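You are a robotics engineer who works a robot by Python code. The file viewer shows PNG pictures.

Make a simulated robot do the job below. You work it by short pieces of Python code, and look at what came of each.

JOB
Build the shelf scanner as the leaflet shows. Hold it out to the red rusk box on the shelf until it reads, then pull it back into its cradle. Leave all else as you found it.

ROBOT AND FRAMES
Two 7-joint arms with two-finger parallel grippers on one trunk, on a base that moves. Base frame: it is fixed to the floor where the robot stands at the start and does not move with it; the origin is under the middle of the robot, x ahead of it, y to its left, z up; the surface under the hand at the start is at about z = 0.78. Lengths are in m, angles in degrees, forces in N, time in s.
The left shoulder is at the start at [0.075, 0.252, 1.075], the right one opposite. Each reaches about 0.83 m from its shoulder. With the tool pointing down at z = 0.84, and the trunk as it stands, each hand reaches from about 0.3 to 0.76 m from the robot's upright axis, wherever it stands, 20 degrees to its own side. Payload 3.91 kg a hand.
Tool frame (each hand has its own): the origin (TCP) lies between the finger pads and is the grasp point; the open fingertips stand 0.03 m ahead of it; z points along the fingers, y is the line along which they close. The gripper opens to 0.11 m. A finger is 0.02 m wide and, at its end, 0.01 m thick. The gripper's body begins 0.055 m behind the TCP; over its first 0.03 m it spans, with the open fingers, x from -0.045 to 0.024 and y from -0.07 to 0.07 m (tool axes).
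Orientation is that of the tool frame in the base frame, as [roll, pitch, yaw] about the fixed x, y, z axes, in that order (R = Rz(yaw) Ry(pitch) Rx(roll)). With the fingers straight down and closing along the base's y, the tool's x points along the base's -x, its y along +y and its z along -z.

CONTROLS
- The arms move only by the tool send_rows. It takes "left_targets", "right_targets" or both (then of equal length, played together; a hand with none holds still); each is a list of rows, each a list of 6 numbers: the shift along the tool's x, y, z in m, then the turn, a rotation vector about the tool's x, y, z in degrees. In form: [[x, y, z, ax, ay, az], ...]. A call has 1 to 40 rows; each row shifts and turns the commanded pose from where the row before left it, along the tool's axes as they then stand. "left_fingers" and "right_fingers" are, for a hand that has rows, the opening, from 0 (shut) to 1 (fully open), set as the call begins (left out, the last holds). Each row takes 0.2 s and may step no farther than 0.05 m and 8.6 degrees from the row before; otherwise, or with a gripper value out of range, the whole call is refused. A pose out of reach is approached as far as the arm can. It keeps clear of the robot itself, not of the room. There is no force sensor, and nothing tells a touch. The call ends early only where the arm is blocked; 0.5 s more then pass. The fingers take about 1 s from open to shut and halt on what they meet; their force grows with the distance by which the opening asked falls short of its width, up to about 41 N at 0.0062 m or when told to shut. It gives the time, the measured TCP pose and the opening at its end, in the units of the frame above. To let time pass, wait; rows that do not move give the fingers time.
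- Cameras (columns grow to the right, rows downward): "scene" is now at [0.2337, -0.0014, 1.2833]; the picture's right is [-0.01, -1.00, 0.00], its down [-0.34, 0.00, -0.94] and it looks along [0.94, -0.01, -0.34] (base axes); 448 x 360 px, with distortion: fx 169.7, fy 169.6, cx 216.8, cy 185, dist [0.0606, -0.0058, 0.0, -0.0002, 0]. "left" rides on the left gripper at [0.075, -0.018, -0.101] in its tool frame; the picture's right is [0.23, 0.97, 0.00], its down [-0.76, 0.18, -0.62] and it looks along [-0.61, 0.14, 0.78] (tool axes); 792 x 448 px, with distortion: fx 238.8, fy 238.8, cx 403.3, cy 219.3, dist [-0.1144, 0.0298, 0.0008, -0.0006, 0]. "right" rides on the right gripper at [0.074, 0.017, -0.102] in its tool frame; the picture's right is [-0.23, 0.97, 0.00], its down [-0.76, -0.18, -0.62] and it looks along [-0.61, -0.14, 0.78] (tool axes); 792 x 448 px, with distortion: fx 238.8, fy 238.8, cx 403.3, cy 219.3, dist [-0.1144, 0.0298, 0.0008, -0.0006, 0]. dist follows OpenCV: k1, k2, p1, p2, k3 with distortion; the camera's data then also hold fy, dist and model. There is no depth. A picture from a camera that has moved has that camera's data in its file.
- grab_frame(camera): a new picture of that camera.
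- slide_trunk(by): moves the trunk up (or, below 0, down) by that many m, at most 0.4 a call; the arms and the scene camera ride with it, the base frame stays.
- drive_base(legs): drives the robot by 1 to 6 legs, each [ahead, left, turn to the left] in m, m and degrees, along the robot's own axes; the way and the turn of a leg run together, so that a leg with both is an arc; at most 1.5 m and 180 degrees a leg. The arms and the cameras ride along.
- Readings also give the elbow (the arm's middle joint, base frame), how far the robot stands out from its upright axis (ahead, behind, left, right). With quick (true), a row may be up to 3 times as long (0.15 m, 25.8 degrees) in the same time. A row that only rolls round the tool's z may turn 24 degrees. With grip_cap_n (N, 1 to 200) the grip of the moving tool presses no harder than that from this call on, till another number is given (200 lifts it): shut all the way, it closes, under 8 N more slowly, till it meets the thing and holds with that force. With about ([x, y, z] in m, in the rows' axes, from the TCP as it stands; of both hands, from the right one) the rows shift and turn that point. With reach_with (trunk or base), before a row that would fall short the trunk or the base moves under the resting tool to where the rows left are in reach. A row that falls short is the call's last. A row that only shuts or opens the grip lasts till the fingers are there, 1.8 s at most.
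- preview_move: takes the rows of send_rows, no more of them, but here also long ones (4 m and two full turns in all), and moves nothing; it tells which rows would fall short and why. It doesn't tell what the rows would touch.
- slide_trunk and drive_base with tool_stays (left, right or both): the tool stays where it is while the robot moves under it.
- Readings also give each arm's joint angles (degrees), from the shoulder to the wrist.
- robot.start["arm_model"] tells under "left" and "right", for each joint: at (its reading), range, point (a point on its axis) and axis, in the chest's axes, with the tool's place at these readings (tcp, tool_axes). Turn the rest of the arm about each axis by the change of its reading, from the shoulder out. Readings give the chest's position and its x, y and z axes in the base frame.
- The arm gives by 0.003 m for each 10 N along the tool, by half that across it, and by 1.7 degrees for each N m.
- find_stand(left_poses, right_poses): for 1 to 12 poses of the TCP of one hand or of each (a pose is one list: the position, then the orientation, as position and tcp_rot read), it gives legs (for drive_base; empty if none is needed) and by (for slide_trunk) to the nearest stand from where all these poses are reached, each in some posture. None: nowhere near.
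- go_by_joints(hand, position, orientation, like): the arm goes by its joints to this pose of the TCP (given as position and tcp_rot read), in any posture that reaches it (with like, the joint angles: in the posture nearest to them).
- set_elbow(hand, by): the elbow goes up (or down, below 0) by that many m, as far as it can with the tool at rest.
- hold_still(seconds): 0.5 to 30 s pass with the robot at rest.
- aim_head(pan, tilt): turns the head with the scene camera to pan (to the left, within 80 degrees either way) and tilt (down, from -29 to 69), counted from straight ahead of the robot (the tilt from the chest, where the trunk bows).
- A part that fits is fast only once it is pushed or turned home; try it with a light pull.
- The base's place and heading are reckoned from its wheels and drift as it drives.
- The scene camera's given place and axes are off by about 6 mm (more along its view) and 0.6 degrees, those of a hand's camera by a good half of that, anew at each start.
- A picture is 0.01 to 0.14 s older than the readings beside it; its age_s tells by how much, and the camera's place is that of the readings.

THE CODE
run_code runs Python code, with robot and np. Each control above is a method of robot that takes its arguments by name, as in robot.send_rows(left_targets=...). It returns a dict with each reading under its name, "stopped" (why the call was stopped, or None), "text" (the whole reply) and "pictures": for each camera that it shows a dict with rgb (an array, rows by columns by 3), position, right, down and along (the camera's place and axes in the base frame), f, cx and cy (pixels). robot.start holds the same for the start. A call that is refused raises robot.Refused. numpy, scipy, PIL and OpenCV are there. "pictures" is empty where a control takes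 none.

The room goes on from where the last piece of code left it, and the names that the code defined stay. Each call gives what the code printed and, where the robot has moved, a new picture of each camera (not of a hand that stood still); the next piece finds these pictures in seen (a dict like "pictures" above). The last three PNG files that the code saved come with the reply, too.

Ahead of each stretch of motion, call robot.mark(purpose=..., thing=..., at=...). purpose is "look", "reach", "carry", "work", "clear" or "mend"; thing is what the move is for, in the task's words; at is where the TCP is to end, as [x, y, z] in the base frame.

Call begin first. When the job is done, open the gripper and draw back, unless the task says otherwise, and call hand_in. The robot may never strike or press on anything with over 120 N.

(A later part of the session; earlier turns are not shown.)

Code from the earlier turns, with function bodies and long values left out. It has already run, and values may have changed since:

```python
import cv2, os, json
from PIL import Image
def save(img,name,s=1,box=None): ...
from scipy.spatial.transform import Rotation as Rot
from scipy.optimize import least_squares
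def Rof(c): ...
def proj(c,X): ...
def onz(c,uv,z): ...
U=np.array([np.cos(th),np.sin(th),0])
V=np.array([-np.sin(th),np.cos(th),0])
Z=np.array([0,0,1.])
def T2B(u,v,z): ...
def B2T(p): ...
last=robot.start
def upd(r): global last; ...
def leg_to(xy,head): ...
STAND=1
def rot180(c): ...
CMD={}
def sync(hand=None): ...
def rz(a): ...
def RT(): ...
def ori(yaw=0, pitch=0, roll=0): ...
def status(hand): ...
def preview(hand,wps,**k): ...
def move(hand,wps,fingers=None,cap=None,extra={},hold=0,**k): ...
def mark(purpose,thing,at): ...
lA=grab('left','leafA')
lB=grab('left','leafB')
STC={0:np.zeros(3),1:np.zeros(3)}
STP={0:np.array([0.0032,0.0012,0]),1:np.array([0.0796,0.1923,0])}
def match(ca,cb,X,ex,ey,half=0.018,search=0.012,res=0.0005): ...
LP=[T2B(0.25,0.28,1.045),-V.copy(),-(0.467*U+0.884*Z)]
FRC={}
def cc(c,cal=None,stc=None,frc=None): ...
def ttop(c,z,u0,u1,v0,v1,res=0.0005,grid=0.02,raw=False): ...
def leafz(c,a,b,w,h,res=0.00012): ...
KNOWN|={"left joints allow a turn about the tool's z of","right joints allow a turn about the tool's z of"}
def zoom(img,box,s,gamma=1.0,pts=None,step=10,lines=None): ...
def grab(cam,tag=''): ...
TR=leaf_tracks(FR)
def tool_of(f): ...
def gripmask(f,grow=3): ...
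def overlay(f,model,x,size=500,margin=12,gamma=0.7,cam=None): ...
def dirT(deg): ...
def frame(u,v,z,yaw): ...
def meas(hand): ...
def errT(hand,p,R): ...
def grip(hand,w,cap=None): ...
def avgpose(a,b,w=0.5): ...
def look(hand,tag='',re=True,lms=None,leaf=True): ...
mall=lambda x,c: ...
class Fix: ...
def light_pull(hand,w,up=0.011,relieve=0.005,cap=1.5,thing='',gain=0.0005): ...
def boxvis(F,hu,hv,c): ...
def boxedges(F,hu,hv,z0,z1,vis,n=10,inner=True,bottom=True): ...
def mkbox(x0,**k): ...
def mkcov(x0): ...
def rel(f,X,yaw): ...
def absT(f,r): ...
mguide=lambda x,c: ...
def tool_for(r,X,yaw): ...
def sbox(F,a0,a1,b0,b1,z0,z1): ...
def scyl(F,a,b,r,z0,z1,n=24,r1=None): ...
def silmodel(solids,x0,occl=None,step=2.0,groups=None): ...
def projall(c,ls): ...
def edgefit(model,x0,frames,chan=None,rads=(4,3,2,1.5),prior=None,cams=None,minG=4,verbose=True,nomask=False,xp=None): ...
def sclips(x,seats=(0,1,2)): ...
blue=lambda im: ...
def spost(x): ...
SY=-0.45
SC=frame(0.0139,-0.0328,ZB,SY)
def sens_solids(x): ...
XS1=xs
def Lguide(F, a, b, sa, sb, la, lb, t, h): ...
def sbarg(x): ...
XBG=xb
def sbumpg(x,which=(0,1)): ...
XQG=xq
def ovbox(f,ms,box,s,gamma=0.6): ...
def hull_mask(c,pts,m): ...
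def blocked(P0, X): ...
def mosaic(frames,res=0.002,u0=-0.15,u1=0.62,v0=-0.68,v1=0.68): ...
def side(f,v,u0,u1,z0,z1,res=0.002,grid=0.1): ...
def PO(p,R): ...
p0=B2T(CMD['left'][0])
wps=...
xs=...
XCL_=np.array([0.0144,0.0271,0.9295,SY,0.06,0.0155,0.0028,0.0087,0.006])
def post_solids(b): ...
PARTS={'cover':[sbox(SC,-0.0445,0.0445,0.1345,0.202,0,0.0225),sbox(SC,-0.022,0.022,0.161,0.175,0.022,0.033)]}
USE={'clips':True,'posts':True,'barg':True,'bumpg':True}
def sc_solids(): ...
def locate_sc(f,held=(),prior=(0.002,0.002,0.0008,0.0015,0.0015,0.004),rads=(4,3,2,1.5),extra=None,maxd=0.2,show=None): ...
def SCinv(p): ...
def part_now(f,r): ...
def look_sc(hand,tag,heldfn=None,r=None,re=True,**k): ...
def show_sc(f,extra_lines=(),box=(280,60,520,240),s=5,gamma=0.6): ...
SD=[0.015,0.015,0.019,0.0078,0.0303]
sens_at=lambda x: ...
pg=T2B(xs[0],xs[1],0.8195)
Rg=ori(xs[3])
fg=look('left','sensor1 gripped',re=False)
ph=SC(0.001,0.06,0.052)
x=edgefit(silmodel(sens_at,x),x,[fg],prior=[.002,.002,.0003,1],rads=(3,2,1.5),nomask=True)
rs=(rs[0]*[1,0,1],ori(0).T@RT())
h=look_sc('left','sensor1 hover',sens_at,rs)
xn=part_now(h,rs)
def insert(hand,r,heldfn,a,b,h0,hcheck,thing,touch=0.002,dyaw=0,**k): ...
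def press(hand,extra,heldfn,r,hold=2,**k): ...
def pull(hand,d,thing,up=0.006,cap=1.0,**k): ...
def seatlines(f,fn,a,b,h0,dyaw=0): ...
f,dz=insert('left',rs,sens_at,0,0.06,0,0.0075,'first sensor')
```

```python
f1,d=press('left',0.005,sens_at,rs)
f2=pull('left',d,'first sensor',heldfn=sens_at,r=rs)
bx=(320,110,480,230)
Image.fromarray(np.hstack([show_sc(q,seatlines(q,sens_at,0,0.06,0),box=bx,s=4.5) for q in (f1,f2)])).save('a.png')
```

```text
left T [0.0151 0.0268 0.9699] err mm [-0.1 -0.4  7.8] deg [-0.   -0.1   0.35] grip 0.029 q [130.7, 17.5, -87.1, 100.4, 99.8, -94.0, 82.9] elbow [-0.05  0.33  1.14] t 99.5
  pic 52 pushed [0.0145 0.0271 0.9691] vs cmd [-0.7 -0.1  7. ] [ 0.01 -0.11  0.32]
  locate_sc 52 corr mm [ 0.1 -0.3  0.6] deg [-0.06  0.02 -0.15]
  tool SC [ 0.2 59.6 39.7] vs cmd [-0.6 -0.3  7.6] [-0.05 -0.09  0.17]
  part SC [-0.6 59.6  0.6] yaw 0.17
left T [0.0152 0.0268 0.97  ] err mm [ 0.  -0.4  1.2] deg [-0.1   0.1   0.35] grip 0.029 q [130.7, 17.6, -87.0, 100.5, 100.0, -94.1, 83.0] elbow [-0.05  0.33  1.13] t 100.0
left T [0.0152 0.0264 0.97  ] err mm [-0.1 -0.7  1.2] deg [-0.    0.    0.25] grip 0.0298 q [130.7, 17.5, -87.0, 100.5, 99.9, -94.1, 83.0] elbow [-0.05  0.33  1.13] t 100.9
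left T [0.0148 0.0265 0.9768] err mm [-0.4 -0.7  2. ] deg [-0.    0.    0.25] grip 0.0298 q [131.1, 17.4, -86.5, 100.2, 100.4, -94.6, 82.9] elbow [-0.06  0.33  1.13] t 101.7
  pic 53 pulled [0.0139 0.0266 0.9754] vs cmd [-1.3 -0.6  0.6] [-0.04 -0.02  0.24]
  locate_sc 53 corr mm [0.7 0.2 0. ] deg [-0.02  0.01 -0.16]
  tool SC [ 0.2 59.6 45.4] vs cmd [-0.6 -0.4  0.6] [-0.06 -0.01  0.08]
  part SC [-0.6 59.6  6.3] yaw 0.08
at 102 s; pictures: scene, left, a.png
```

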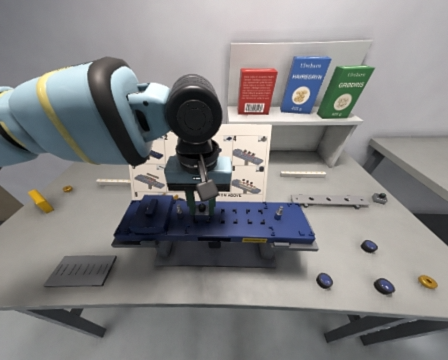

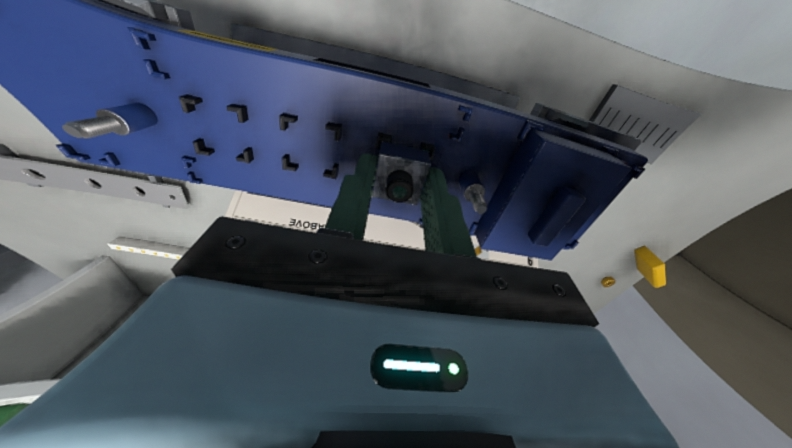

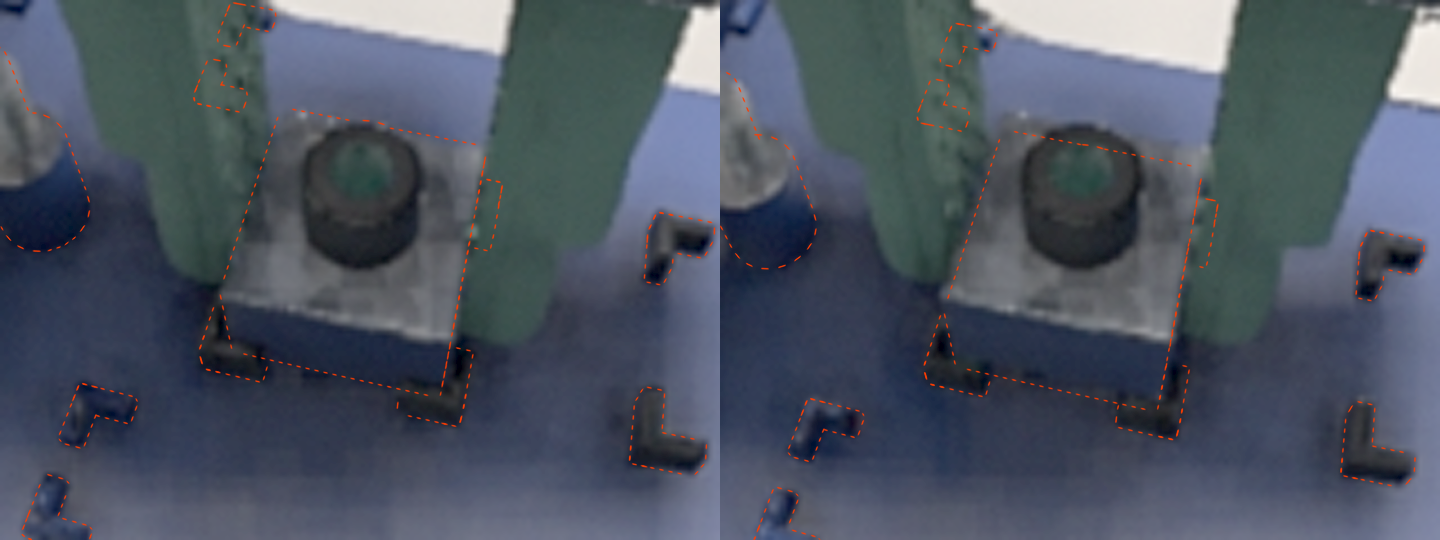

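```python
pe,Re=tool_for(rs,SC(0.0003,0.0601,0.0005),SY)
mark('mend','push first sensor home',pe)
move('left',[(pe+Z*0.004,Re,0.001),(pe-Z*0.0095,Re)],v=0.004,hold=2,fingers=0,cap=40)
f1=look_sc('left','pushed',sens_at,rs,re=False)
d=(0.5*(meas('left')[0]+tool_of(f1)[0])-CMD['left'][0])[2]
def pull(hand,d,thing,up=0.006,cap=1.0,**k):
    w=last[hand+'_grip_width']
    mark('clear','light pull and let go of '+thing,CMD[hand][0]+Z*(d+up))
    move(hand,[(CMD[hand][0]+Z*(d+0.0005),None)],v=0.01,fingers=(w+0.0045)/0.11,hold=1)
    grip(hand,max(w-0.003,0),cap=cap)
    f0=look_sc(hand,'regripped',**k)
    move(hand,[(CMD[hand][0]+Z*up,None)],v=0.004)
    return f0,look_sc(hand,'pulled',**k)
f2,f3=pull('left',d,'first sensor',heldfn=sens_at,r=rs)
Image.fromarray(np.hstack([show_sc(q,seatlines(q,sens_at,0,0.06,0),box=(345,120,455,225),s=4.5) for q in (f1,f2,f3)])).save('a.png')
```

```text
left T [0.0146 0.0276 0.9694] err mm [-1.   0.3  9.3] deg [ 0.1  -0.2   0.25] grip 0.0289 q [130.4, 17.6, -86.8, 100.4, 99.5, -94.2, 82.8] elbow [-0.05  0.33  1.13] t 103.3
  pic 54 pushed [0.0146 0.0274 0.9692] vs cmd [-1.   0.1  9.1] [ 0.01 -0.24  0.28]
  locate_sc 54 corr mm [0.7 0.1 0.8] deg [-0.09  0.06 -0.13]
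  tool SC [ 0.9 60.3 40. ] vs cmd [-0.3  0.2  9.9] [-0.08 -0.18  0.16]
  part SC [ 0.1 60.3  0.9] yaw 0.16
left T [0.0155 0.0278 0.9699] err mm [-0.   0.5 -0.3] deg [-0.   -0.1   0.35] grip 0.0315 q [131.4, 17.8, -87.6, 100.5, 100.4, -93.6, 82.6] elbow [-0.06  0.33  1.14] t 104.3
left T [0.0153 0.0272 0.9701] err mm [-0.3 -0.  -0.1] deg [-0.   -0.1   0.35] grip 0.0295 q [131.4, 17.7, -87.6, 100.4, 100.4, -93.6, 82.6] elbow [-0.05  0.33  1.14] t 104.7
  pic 55 regripped [0.015  0.0273 0.9698] vs cmd [-0.5  0.  -0.4] [-0.06 -0.06  0.28]
  locate_sc 55 corr mm [0.2 0.4 0.7] deg [-0.07  0.02 -0.24]
  tool SC [ 0.9 60.6 40.5] vs cmd [-0.3  0.5  0.3] [-0.13 -0.03  0.04]
  part SC [ 0.  60.5  1.4] yaw 0.04
left T [0.015  0.0274 0.9764] err mm [-0.2 -0.4 -0.1] deg [ 0.13 -0.17  0.31] grip 0.0297 q [131.9, 17.6, -87.2, 100.1, 100.9, -94.1, 82.5] elbow [-0.05  0.33  1.14] t 105.7
  pic 56 pulled [0.0151 0.0275 0.9762] vs cmd [-0.1 -0.3 -0.3] [ 0.12 -0.13  0.23]
  locate_sc 56 corr mm [0.2 0.2 0.3] deg [-0.05  0.02 -0.18]
  tool SC [ 1.  60.5 46.5] vs cmd [ 0.1 -0.1 -0. ] [ 0.07 -0.11  0.05]
  part SC [ 0.2 60.4  7.3] yaw 0.09
at 106 s; pictures: scene, a.png
```

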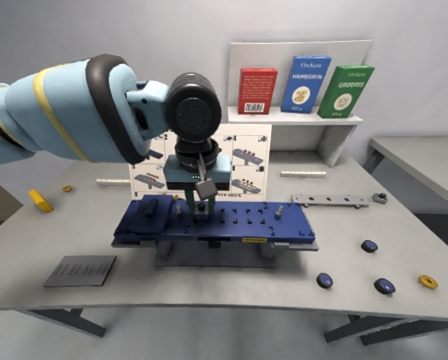

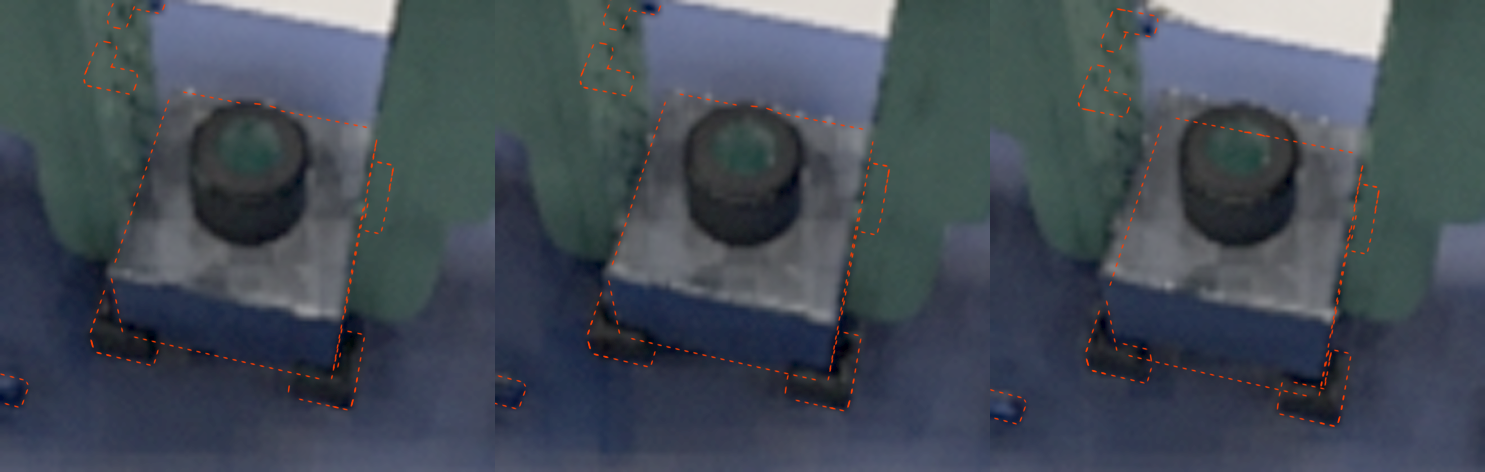

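```python
a_=leafz(lA,0.32,0.035,0.11,0.1,0.00014)
b_=leafz(lA,0.02,0.13,0.11,0.1,0.00014)
Image.fromarray(np.hstack([a_,b_])).save('a.png')
Image.fromarray(np.hstack([leafz(lA,0.12,0.13,0.11,0.1,0.00014),leafz(lB,0.22,0.13,0.11,0.1,0.00014)])).save('b.png')
```

```text
at 106 s; pictures: a.png, b.png
```

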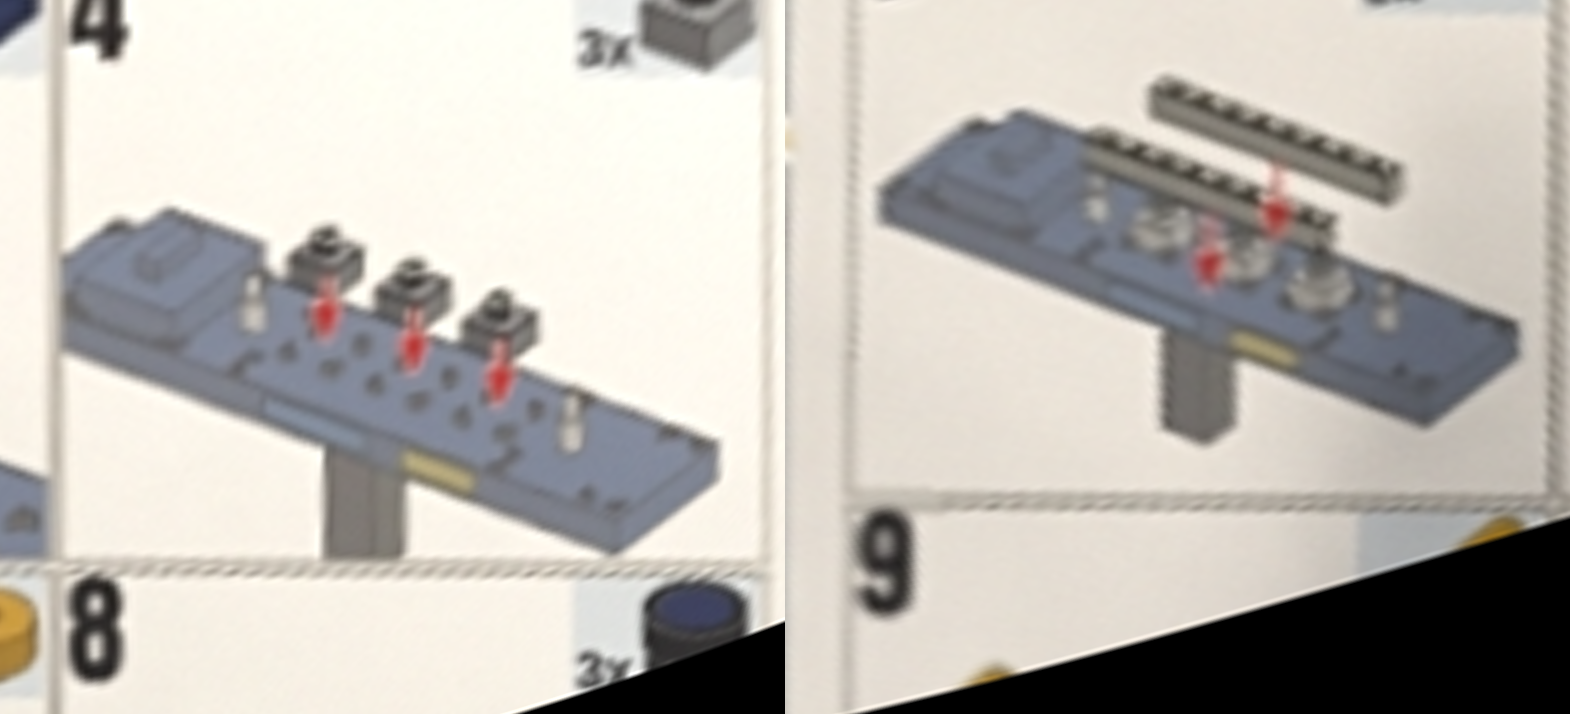

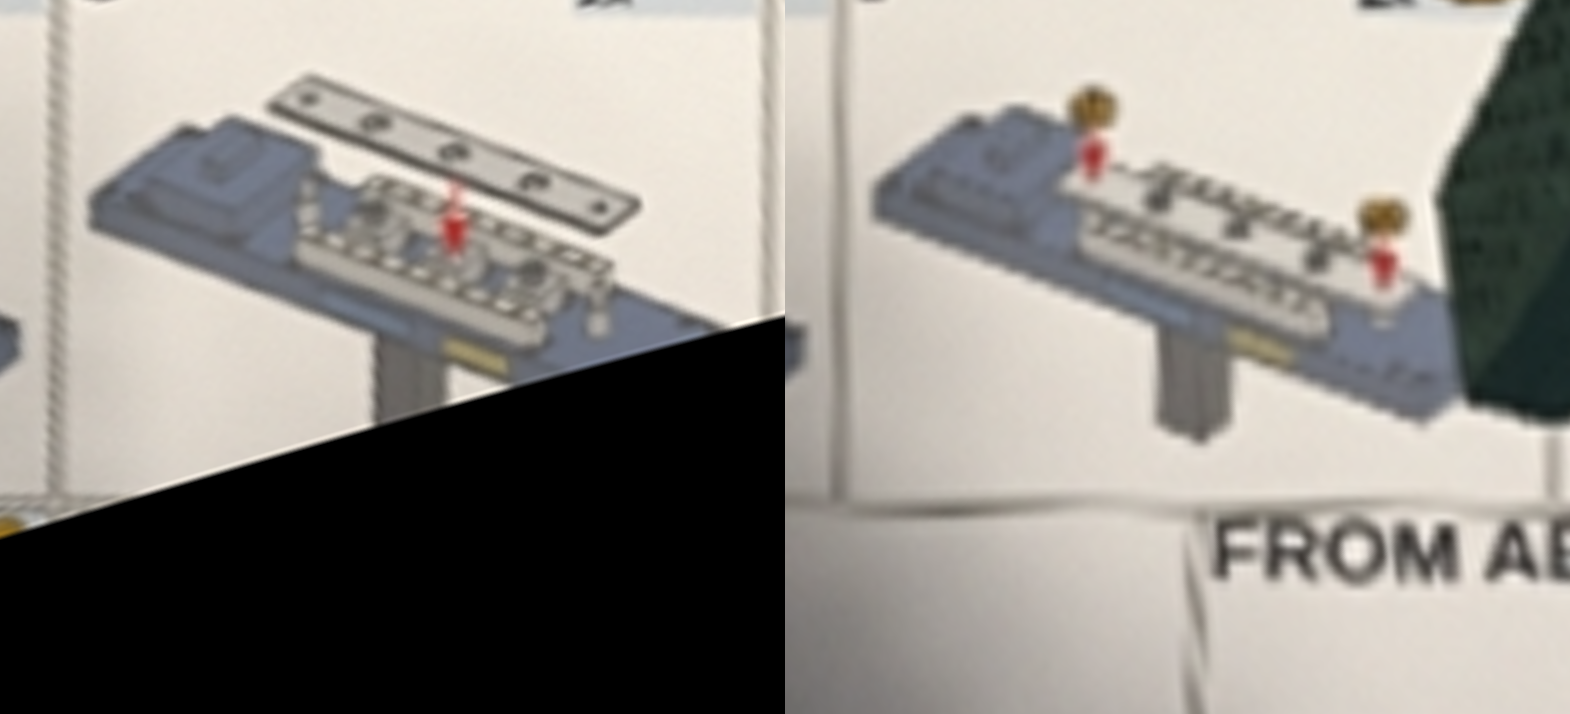

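```python
pe,Re=tool_for(rs,SC(0.0002,0.06,0.0005),SY)
mark('work','seat first sensor',pe)
move('left',[(pe+Z*0.004,Re,0.001),(pe-Z*0.007,Re)],v=0.004,hold=2,fingers=0,cap=40)
def release(hand,d,thing,w,up=0.008):
    p=CMD[hand][0]
    mark('clear','let go of '+thing,p+Z*(d+up))
    move(hand,[(p+Z*(d-0.0005),None)],v=0.01,fingers=w/0.11,hold=2)
release('left',0.007,'first sensor',0.046)
f2=look_sc('left','released',sens_at,rs)
Image.fromarray(show_sc(f2,seatlines(f2,sens_at,0,0.06,0),box=(320,110,480,230),s=6)).save('a.png')
PARTS['s1']=sens_at(np.r_[B2T(SC(0,0.06,0)),SY])
move('left',[(SC(0,0.06,0.08),None,0.015),(SC(0.0,0.10,0.14),None)])
def goto_stand(u,v,head,thing,at,legs=None):
    global STAND
    s=STC[STAND]; Q=rz(-np.degrees(s[2])); o=STP[STAND]
    tgt=o+Q@(T2B(u,v,0)-o-[s[0],s[1],0]); hd=head-22.1-np.degrees(s[2])
    leg=leg_to(tgt,hd); print('leg',np.round(leg,3))
    mark('reach',thing,at)
    r=upd(robot.drive_base(legs=[leg]))
    print({k:r[k] for k in r if k not in KNOWN},r['robot x, y, heading'],r['stands out'],r['clock'])
    x,y,_=r['robot x, y, heading']; n=max(STC)+1; pn=np.array([x,y,0]); w=o+Q.T@(pn-o)+[s[0],s[1],0]
    STP[n]=pn; STC[n]=np.r_[(w-pn)[:2],s[2]]; STAND=n; sync()
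    return r
r=goto_stand(-0.30,0.33,-45,'stand for the far sensor',T2B(0.54,0.229,0.82))
s5=grab('scene','standL'); l5=grab('left','standL')
save(s5,'b.png',3)
```

```text
left T [0.0154 0.0269 0.9702] err mm [-0.  -0.3  7.6] deg [-0.   -0.1   0.15] grip 0.0288 q [131.1, 17.5, -87.4, 100.3, 100.1, -93.7, 82.7] elbow [-0.05  0.32  1.13] t 107.2
left T [0.0158 0.0267 0.9686] err mm [ 0.4 -0.5 -0.5] deg [ 0.2  -0.1  -0.05] grip 0.0455 q [131.1, 17.4, -87.5, 100.2, 100.1, -93.9, 82.4] elbow [-0.05  0.33  1.14] t 107.9
  pic 57 released [0.0156 0.0271 0.9684] vs cmd [ 0.2 -0.1 -0.7] [ 0.17 -0.11 -0.07]
  locate_sc 57 corr mm [-0.1 -0.2  0.7] deg [-0.08  0.05 -0.13]
  tool SC [ 1.1 59.7 39.1] vs cmd [ 0.  -0.3 -0. ] [ 0.09 -0.06 -0.2 ]
  part SC [ 0.3 59.8 -0. ] yaw -0.2
left T [0.0165 0.0684 1.0683] err mm [ 1.8  1.2 -1.7] deg [ 0.01 -0.04  0.15] grip 0.0455 q [140.3, 22.3, -82.7, 97.7, 109.7, -101.7, 77.6] elbow [-0.07  0.36  1.19] t 109.2
leg [  0.007   0.369 -45.3  ]
{} [0.3323, 0.4366, -66.9] [0.507, 0.308, 0.414, 0.549] 113.0
at 113 s; pictures: scene, right, left, a.png, b.png
```

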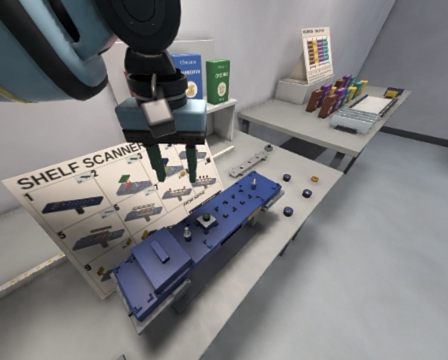

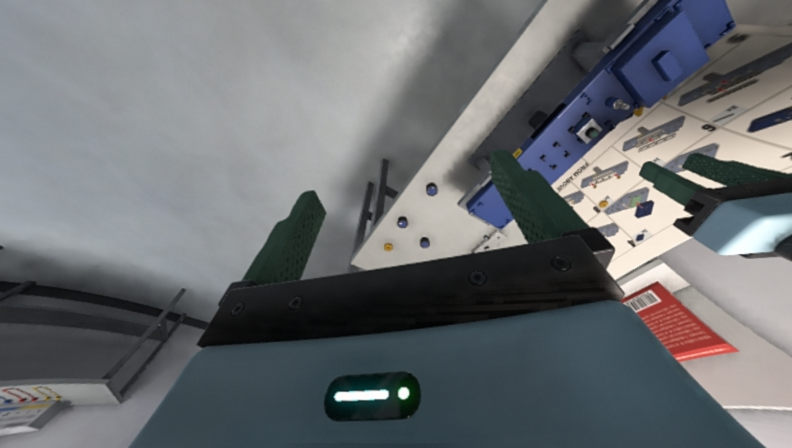

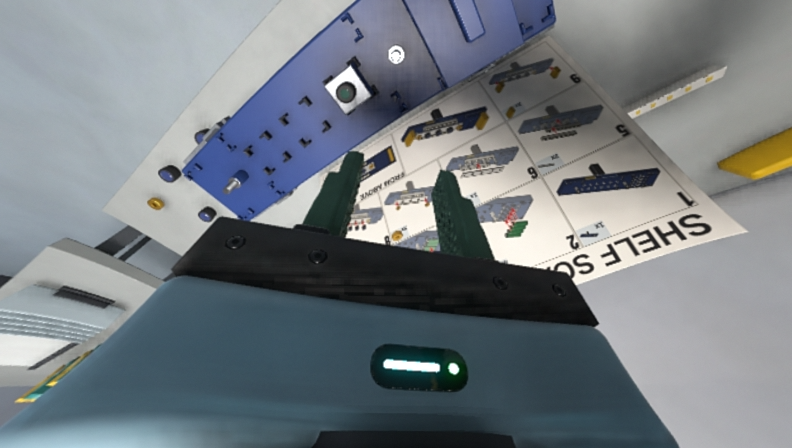

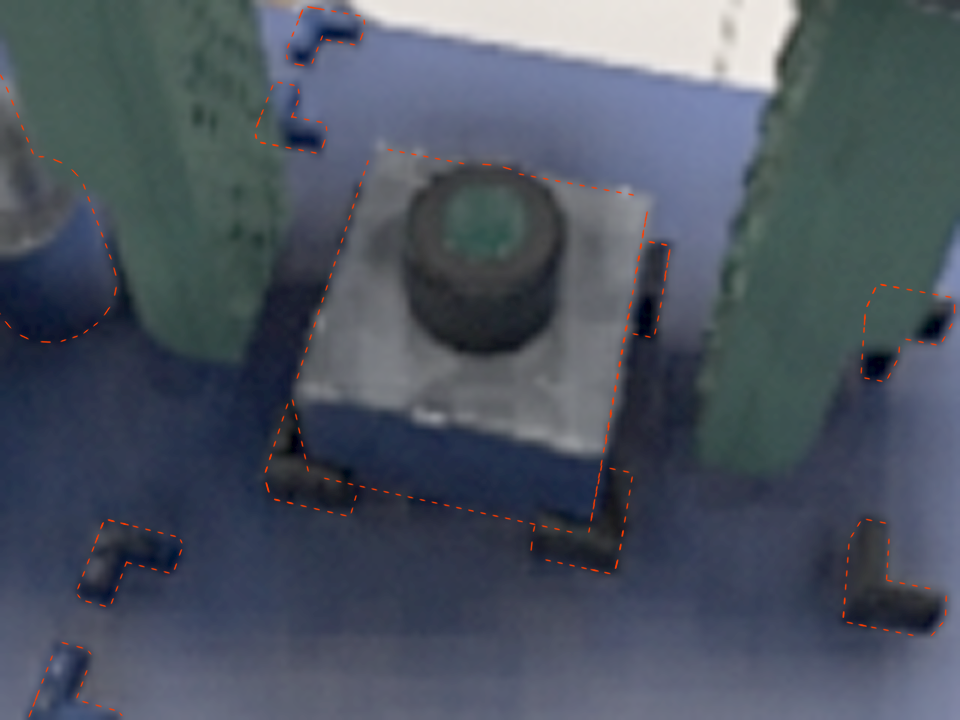

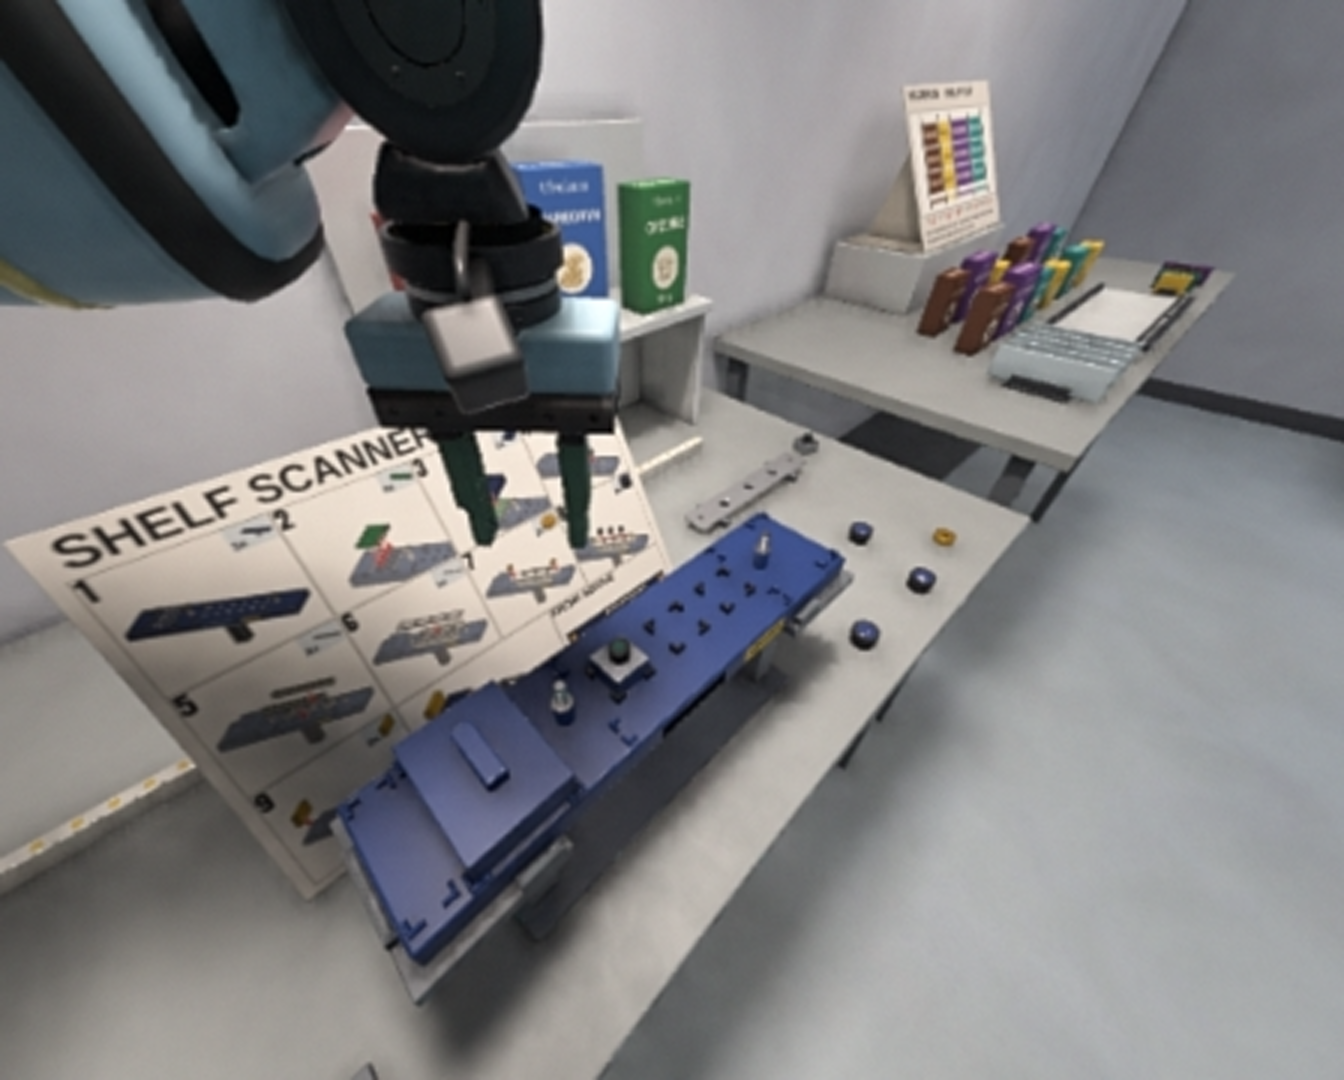

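```python
def locate_stand(frames,search=0.015):
    st=frames[0]['stand']
    for ps in range(2):
        ob=[]
        for f in frames:
            c=cc(f); ms=gripmask(f,3); H,W=ms.shape; Xs=[];uv=[]
            for t in TR:
                ref=lB if lB['id'] in t['obs'] else lA
                q=proj(c,t['X'])
                if not np.isfinite(q).all() or q.min()<3 or q[0]>W-4 or q[1]>H-4 or ms[int(q[1]),int(q[0])]: continue
                w,sc=match(cc(ref),c,t['X'],LP[1],LP[2],half=0.014,search=search if ps==0 else 0.004)
                if sc>0.88: Xs.append(t['X']);uv.append(w)
            if Xs: ob.append((f,np.array(Xs),np.array(uv)))
        n=len(ob); sp=np.r_[[0.0007]*3,[0.002]*3]
        def res(x): return np.concatenate([((proj(cc(f,stc=x[:3],frc=x[3+6*i:9+6*i]),X)-w)/0.5).ravel() for i,(f,X,w) in enumerate(ob)]+[x[3:]/np.tile(sp,n)])
        so=least_squares(res,np.r_[STC[st],np.zeros(6*n)],loss='soft_l1',x_scale=0.001); STC[st]=so.x[:3]
        for i,(f,X,w) in enumerate(ob): FRC[f['id']]=so.x[3+6*i:9+6*i]
    print('stand',st,np.round(STC[st][:2]*1e3,1),round(np.degrees(STC[st][2]),2),[(f['cam'],len(X),round(float(np.median(np.linalg.norm(proj(cc(f),X)-w,axis=1))),2),np.round(FRC[f['id']][:3]*1e3,1)) for f,X,w in ob])
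    sync()
locate_stand([s5,l5])
status('left')
XS3=np.array([0.549,0.231,0.7813,11.])
R3=ori(11,25)
wps=[(T2B(0.10,0.36,1.09),ori(-25,12),0.08),(T2B(0.30,0.44,1.03),ori(0,25),0.06),(T2B(0.44,0.37,0.95),R3)]
preview('left',wps)
preview('left',wps+[(T2B(0.51,0.235,0.885),R3),(T2B(0.54,0.229,0.82),R3)])
```

```text
stand 2 [0.5 2.2] 0.02 [('scene', 89, 0.12, array([-0.2,  0.3,  0.1])), ('left', 62, 0.12, array([ 0.2, -0.3, -0.1]))]
left T [0.0666 0.0444 1.0697] err mm [0. 0. 0.] deg [0. 0. 0.] grip 0.0455 q [140.4, 22.3, -82.6, 97.7, 109.7, -101.8, 77.6] elbow [0.21 0.31 1.19] t 113.0
17 rows: every row is in reach
23 rows: every row is in reach
at 113 s; pictures: scene
```

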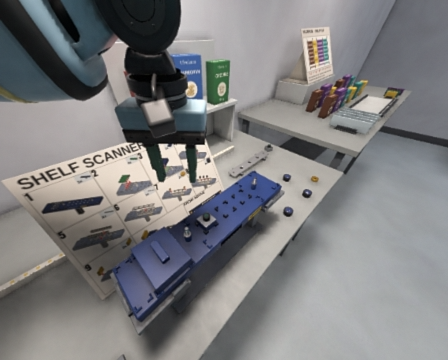

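```python
wps=[(T2B(0.16,0.18,1.135),ori(-35,8),0.06),(T2B(0.37,0.37,1.12),ori(-5,22),0.08),(T2B(0.48,0.32,0.95),R3)]
preview('left',wps)
mark('reach','far sensor',T2B(0.54,0.229,0.82))
move('left',wps,fingers=0.048/0.11,cap=35)
r=upd(robot.aim_head(pan=48,tilt=36)); print(r['head pan, tilt'])
f=look('left','behind leaflet'); s6=grab('scene','standL pan')
save(s6,'a.png',2.5)
xs=np.r_[XS3]
Image.fromarray(overlay(f,silmodel(sens_at,xs),xs,size=600,margin=40)).save('b.png')
```

```text
16 rows: every row is in reach
left T [0.4802 0.3243 0.9493] err mm [ 0.2  4.3 -0.7] deg [0.16 0.13 0.2 ] grip 0.048 q [128.3, 69.8, -92.7, 88.5, 68.2, -87.5, 74.3] elbow [0.24 0.57 1.1 ] t 116.6
[48.0, 36.1]
  pic 60 behind leaflet [0.4796 0.3238 0.9491] vs cmd [-0.4  3.8 -0.9] [ 0.09 -0.02  0.1 ]
at 118 s; pictures: scene, left, a.png, b.png
```

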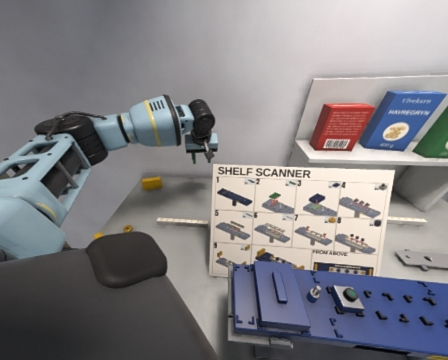

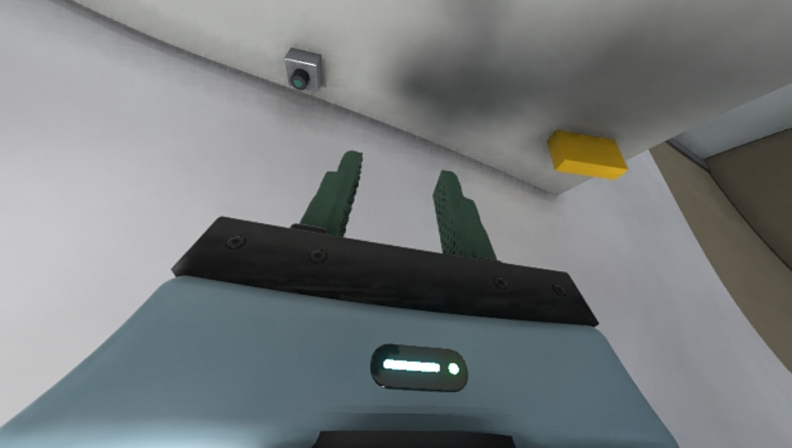

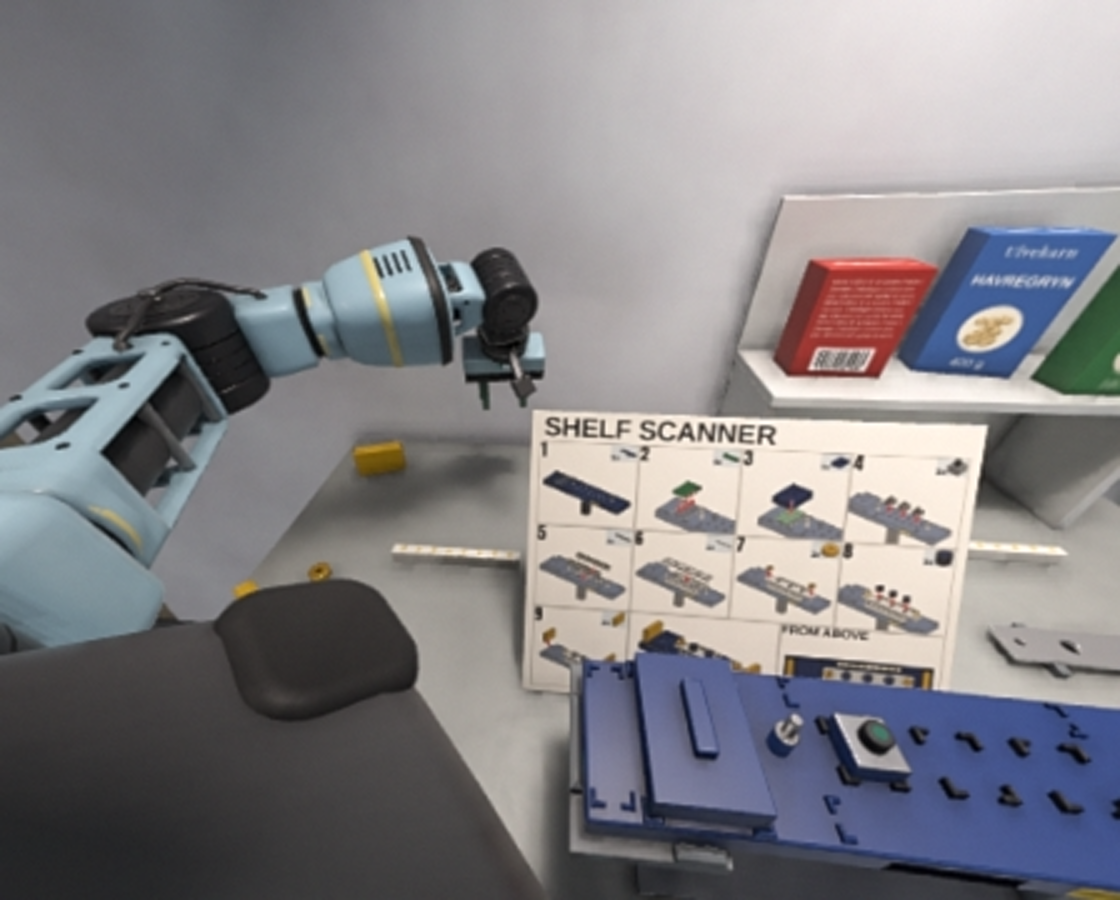

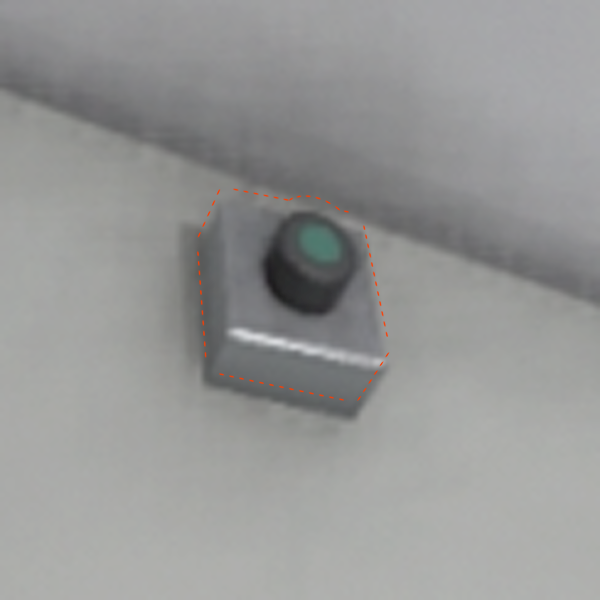

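```python
fb=f
xs=np.array([0.545,0.2305,0.7813,8.])
for it in range(2): xs=edgefit(silmodel(sens_at,xs),xs,[fb],prior=[.004,.004,.0001,5],rads=(4,3,2,1.5))
XS3=xs
bump_solids=lambda x:[sbox(frame(*x[:4]),-x[4],x[4],-x[5],x[5],0,x[6])]
yellow=lambda im: 1.5*((im[...,0]+im[...,1])/2-im[...,2])
cb=cc(fb); print([B2T(onz(cb,q,0.7813)) for q in [(551,130),(616,136),(546,146)]])
Image.fromarray(ttop(fb,0.7813,0.42,0.66,0.1,0.7,res=0.0005,grid=0.02)).save('a.png')
Image.fromarray(overlay(fb,silmodel(sens_at,xs),xs,size=500,margin=20)).save('b.png')
```

```text
fit [0.5453 0.2311 0.7813 8.849 ] n [119] med px 0.13
fit [0.5453 0.2311 0.7813 8.8847] n [117] med px 0.13
[array([0.4923, 0.5096, 0.7813]), array([0.4575, 0.5845, 0.7813]), array([0.5138, 0.5268, 0.7813])]
at 118 s; pictures: a.png, b.png
```

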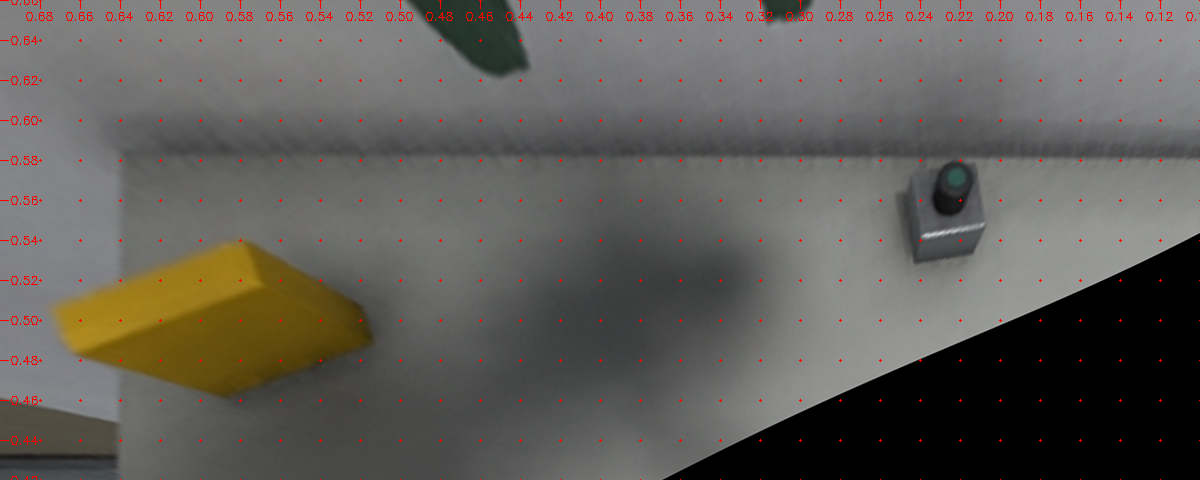

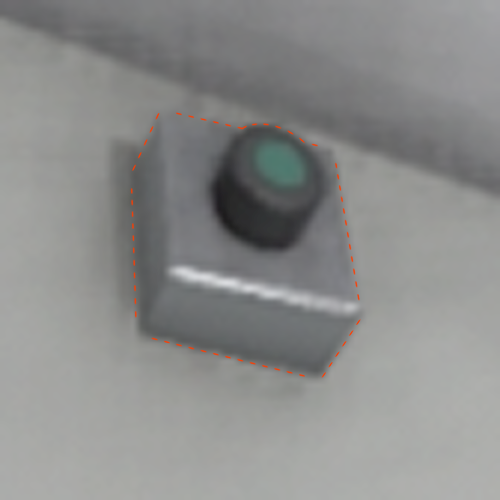

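```python
def tilt_grasp(x,pitch,h=0.0108,fw=0.003):
    R=ori(x[3],pitch); tip=T2B(x[0],x[1],x[2]+h)+dirT(x[3])*fw
    return tip-R@[0,0,0.03],R
pg,Rg=tilt_grasp(XS3,25)
move('left',[(pg-Rg@[0,0,0.075]+V*0.01,Rg,0.025),(pg-Rg@[0,0,0.036],Rg)],v=0.035)
f=look('left','sensor3 hover')
xs=XS3.copy()
for it in range(2): xs=edgefit(silmodel(sens_at,xs),xs,[f],prior=[.003,.003,.0001,3],rads=(4,3,2,1.5))
Image.fromarray(overlay(f,silmodel(sens_at,xs),xs,size=500,margin=30)).save('a.png')
assert np.abs(xs-XS3)[:2].max()<0.005
pg,Rg=tilt_grasp(xs,25)
move('left',[(pg-Rg@[0,0,0.022],Rg,0.004),(pg,Rg)],v=0.02)
grip('left',0,cap=38)
fg=look('left','sensor3 gripped',re=False)
x=edgefit(silmodel(sens_at,xs),xs,[fg],prior=[.002,.002,.0003,1],rads=(3,2,1.5),nomask=True)
Image.fromarray(overlay(fg,silmodel(sens_at,x),x,size=500,margin=30)).save('b.png')
rs=rel(fg,T2B(*x[:3]),x[3]); print(rs[0],np.degrees(Rot.from_matrix(rs[1]@(ori(0,25).T@RT()).T).as_rotvec()))
```

```text
left T [0.5217 0.2253 0.8497] err mm [ 1.  -1.9 -2.2] deg [-0.09 -0.01 -0.01] grip 0.048 q [118.5, 50.9, -94.9, 65.1, 67.4, -74.1, 72.7] elbow [0.26 0.45 1.06] t 119.7
  pic 62 sensor3 hover [0.5219 0.2254 0.8499] vs cmd [ 1.2 -1.8 -2. ] [-0.15 -0.07 -0.07]
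fit [0.5458 0.2295 0.7812 9.0611] n [160] med px 0.24
fit [0.5458 0.2295 0.7812 9.0688] n [162] med px 0.22
left T [0.5371 0.2285 0.8208] err mm [0.8 0.5 1.6] deg [-0.03  0.2   0.15] grip 0.048 q [115.0, 48.3, -94.3, 58.3, 67.5, -70.1, 70.1] elbow [0.26 0.44 1.04] t 120.6
left T [0.5371 0.2285 0.8207] err mm [0.8 0.5 1.5] deg [-0.03  0.2   0.15] grip 0.0286 q [115.0, 48.4, -94.2, 58.3, 67.5, -70.1, 70.0] elbow [0.26 0.44 1.05] t 121.3
  pic 63 sensor3 gripped [0.536  0.2286 0.8199] vs cmd [-0.2  0.6  0.7] [-0.03  0.13  0.05]
fit [ 0.5456  0.2303  0.7807 10.155 ] n [208] med px 0.37
[0.0077 0.0002 0.0397] [-0.4469 -0.1369 -0.9384]
at 121 s; pictures: scene, left, a.png, b.png
```

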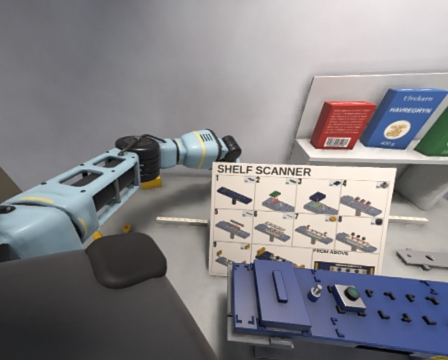

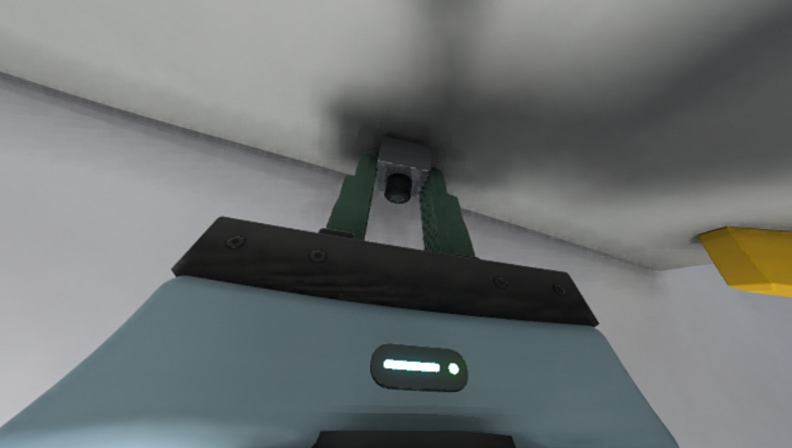

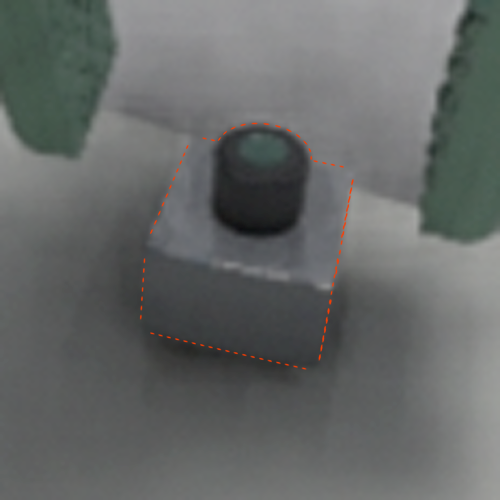

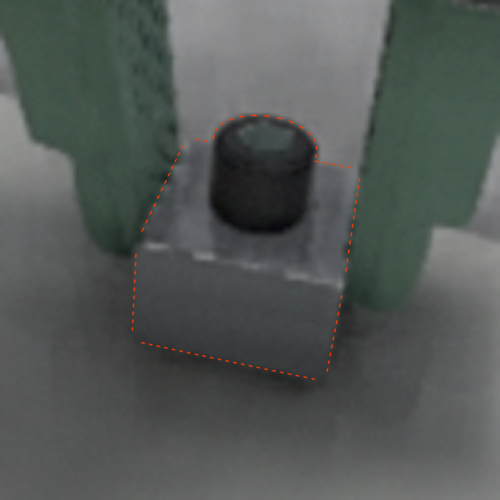

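```python
rs=(rs[0]*[1,0,1],ori(0,25).T@RT())
for dy in (0,-90):
    pe,Re=tool_for(rs,SC(0,0,0),SY+dy)
    wps=[(pg+Z*0.04-U*0.012,Rg,0.02),(T2B(0.47,0.31,0.95),Rg,0.05),(T2B(0.39,0.33,1.135),ori(-10,25),0.06),(T2B(0.16,0.16,1.145),ori(dy*0.6,25),0.07),(pe+Z*0.07,Re,0.03),(pe+Z*0.014,Re)]
    preview('left',wps)
```

```text
23 rows: every row is in reach
23 rows: every row is in reach
at 121 s; pictures: scene
```

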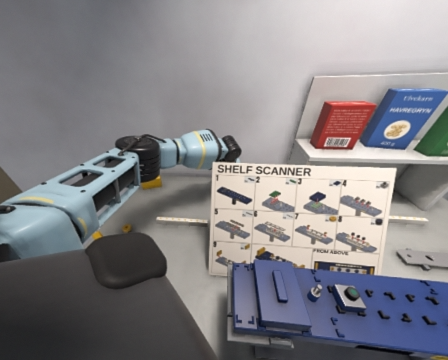

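```python
pe,Re=tool_for(rs,SC(0,0,0),SY)
wps=[(pg+Z*0.04-U*0.012,Rg,0.02),(T2B(0.47,0.31,0.95),Rg,0.05),(T2B(0.39,0.33,1.135),ori(-5,25),0.06),(T2B(0.15,0.15,1.145),ori(-8,25),0.07),(pe+Z*0.075,Re,0.03),(pe+Z*0.015,Re)]
mark('carry','far sensor',pe)
move('left',wps)
h=look_sc('left','sensor3 hover',sens_at,rs,maxd=0.25)
xn=part_now(h,rs)
Image.fromarray(show_sc(h,silmodel(sens_at,xn)(xn,cc(h)),box=(260,60,540,240))).save('a.png')
```

```text
left T [ 0.0041 -0.0342  0.9872] err mm [-0.  -1.5  3. ] deg [-0.18  0.1  -0.12] grip 0.0286 q [142.1, -1.6, -96.5, 91.0, 92.6, -100.4, 133.7] elbow [0.12 0.2  1.19] t 126.4
  pic 64 sensor3 hover [ 0.0033 -0.0337  0.9869] vs cmd [-0.8 -1.   2.7] [-0.15  0.08 -0.16]
  locate_sc 64 corr mm [0.9 1.5 1. ] deg [-0.03  0.04 -0.29]
  tool SC [-9.7  0.6 57.9] vs cmd [0.1 0.6 3.7] [-0.18  0.12 -0.45]
  part SC [ 0.   0.4 18.7] yaw -0.45
at 126 s; pictures: scene, left, a.png
```

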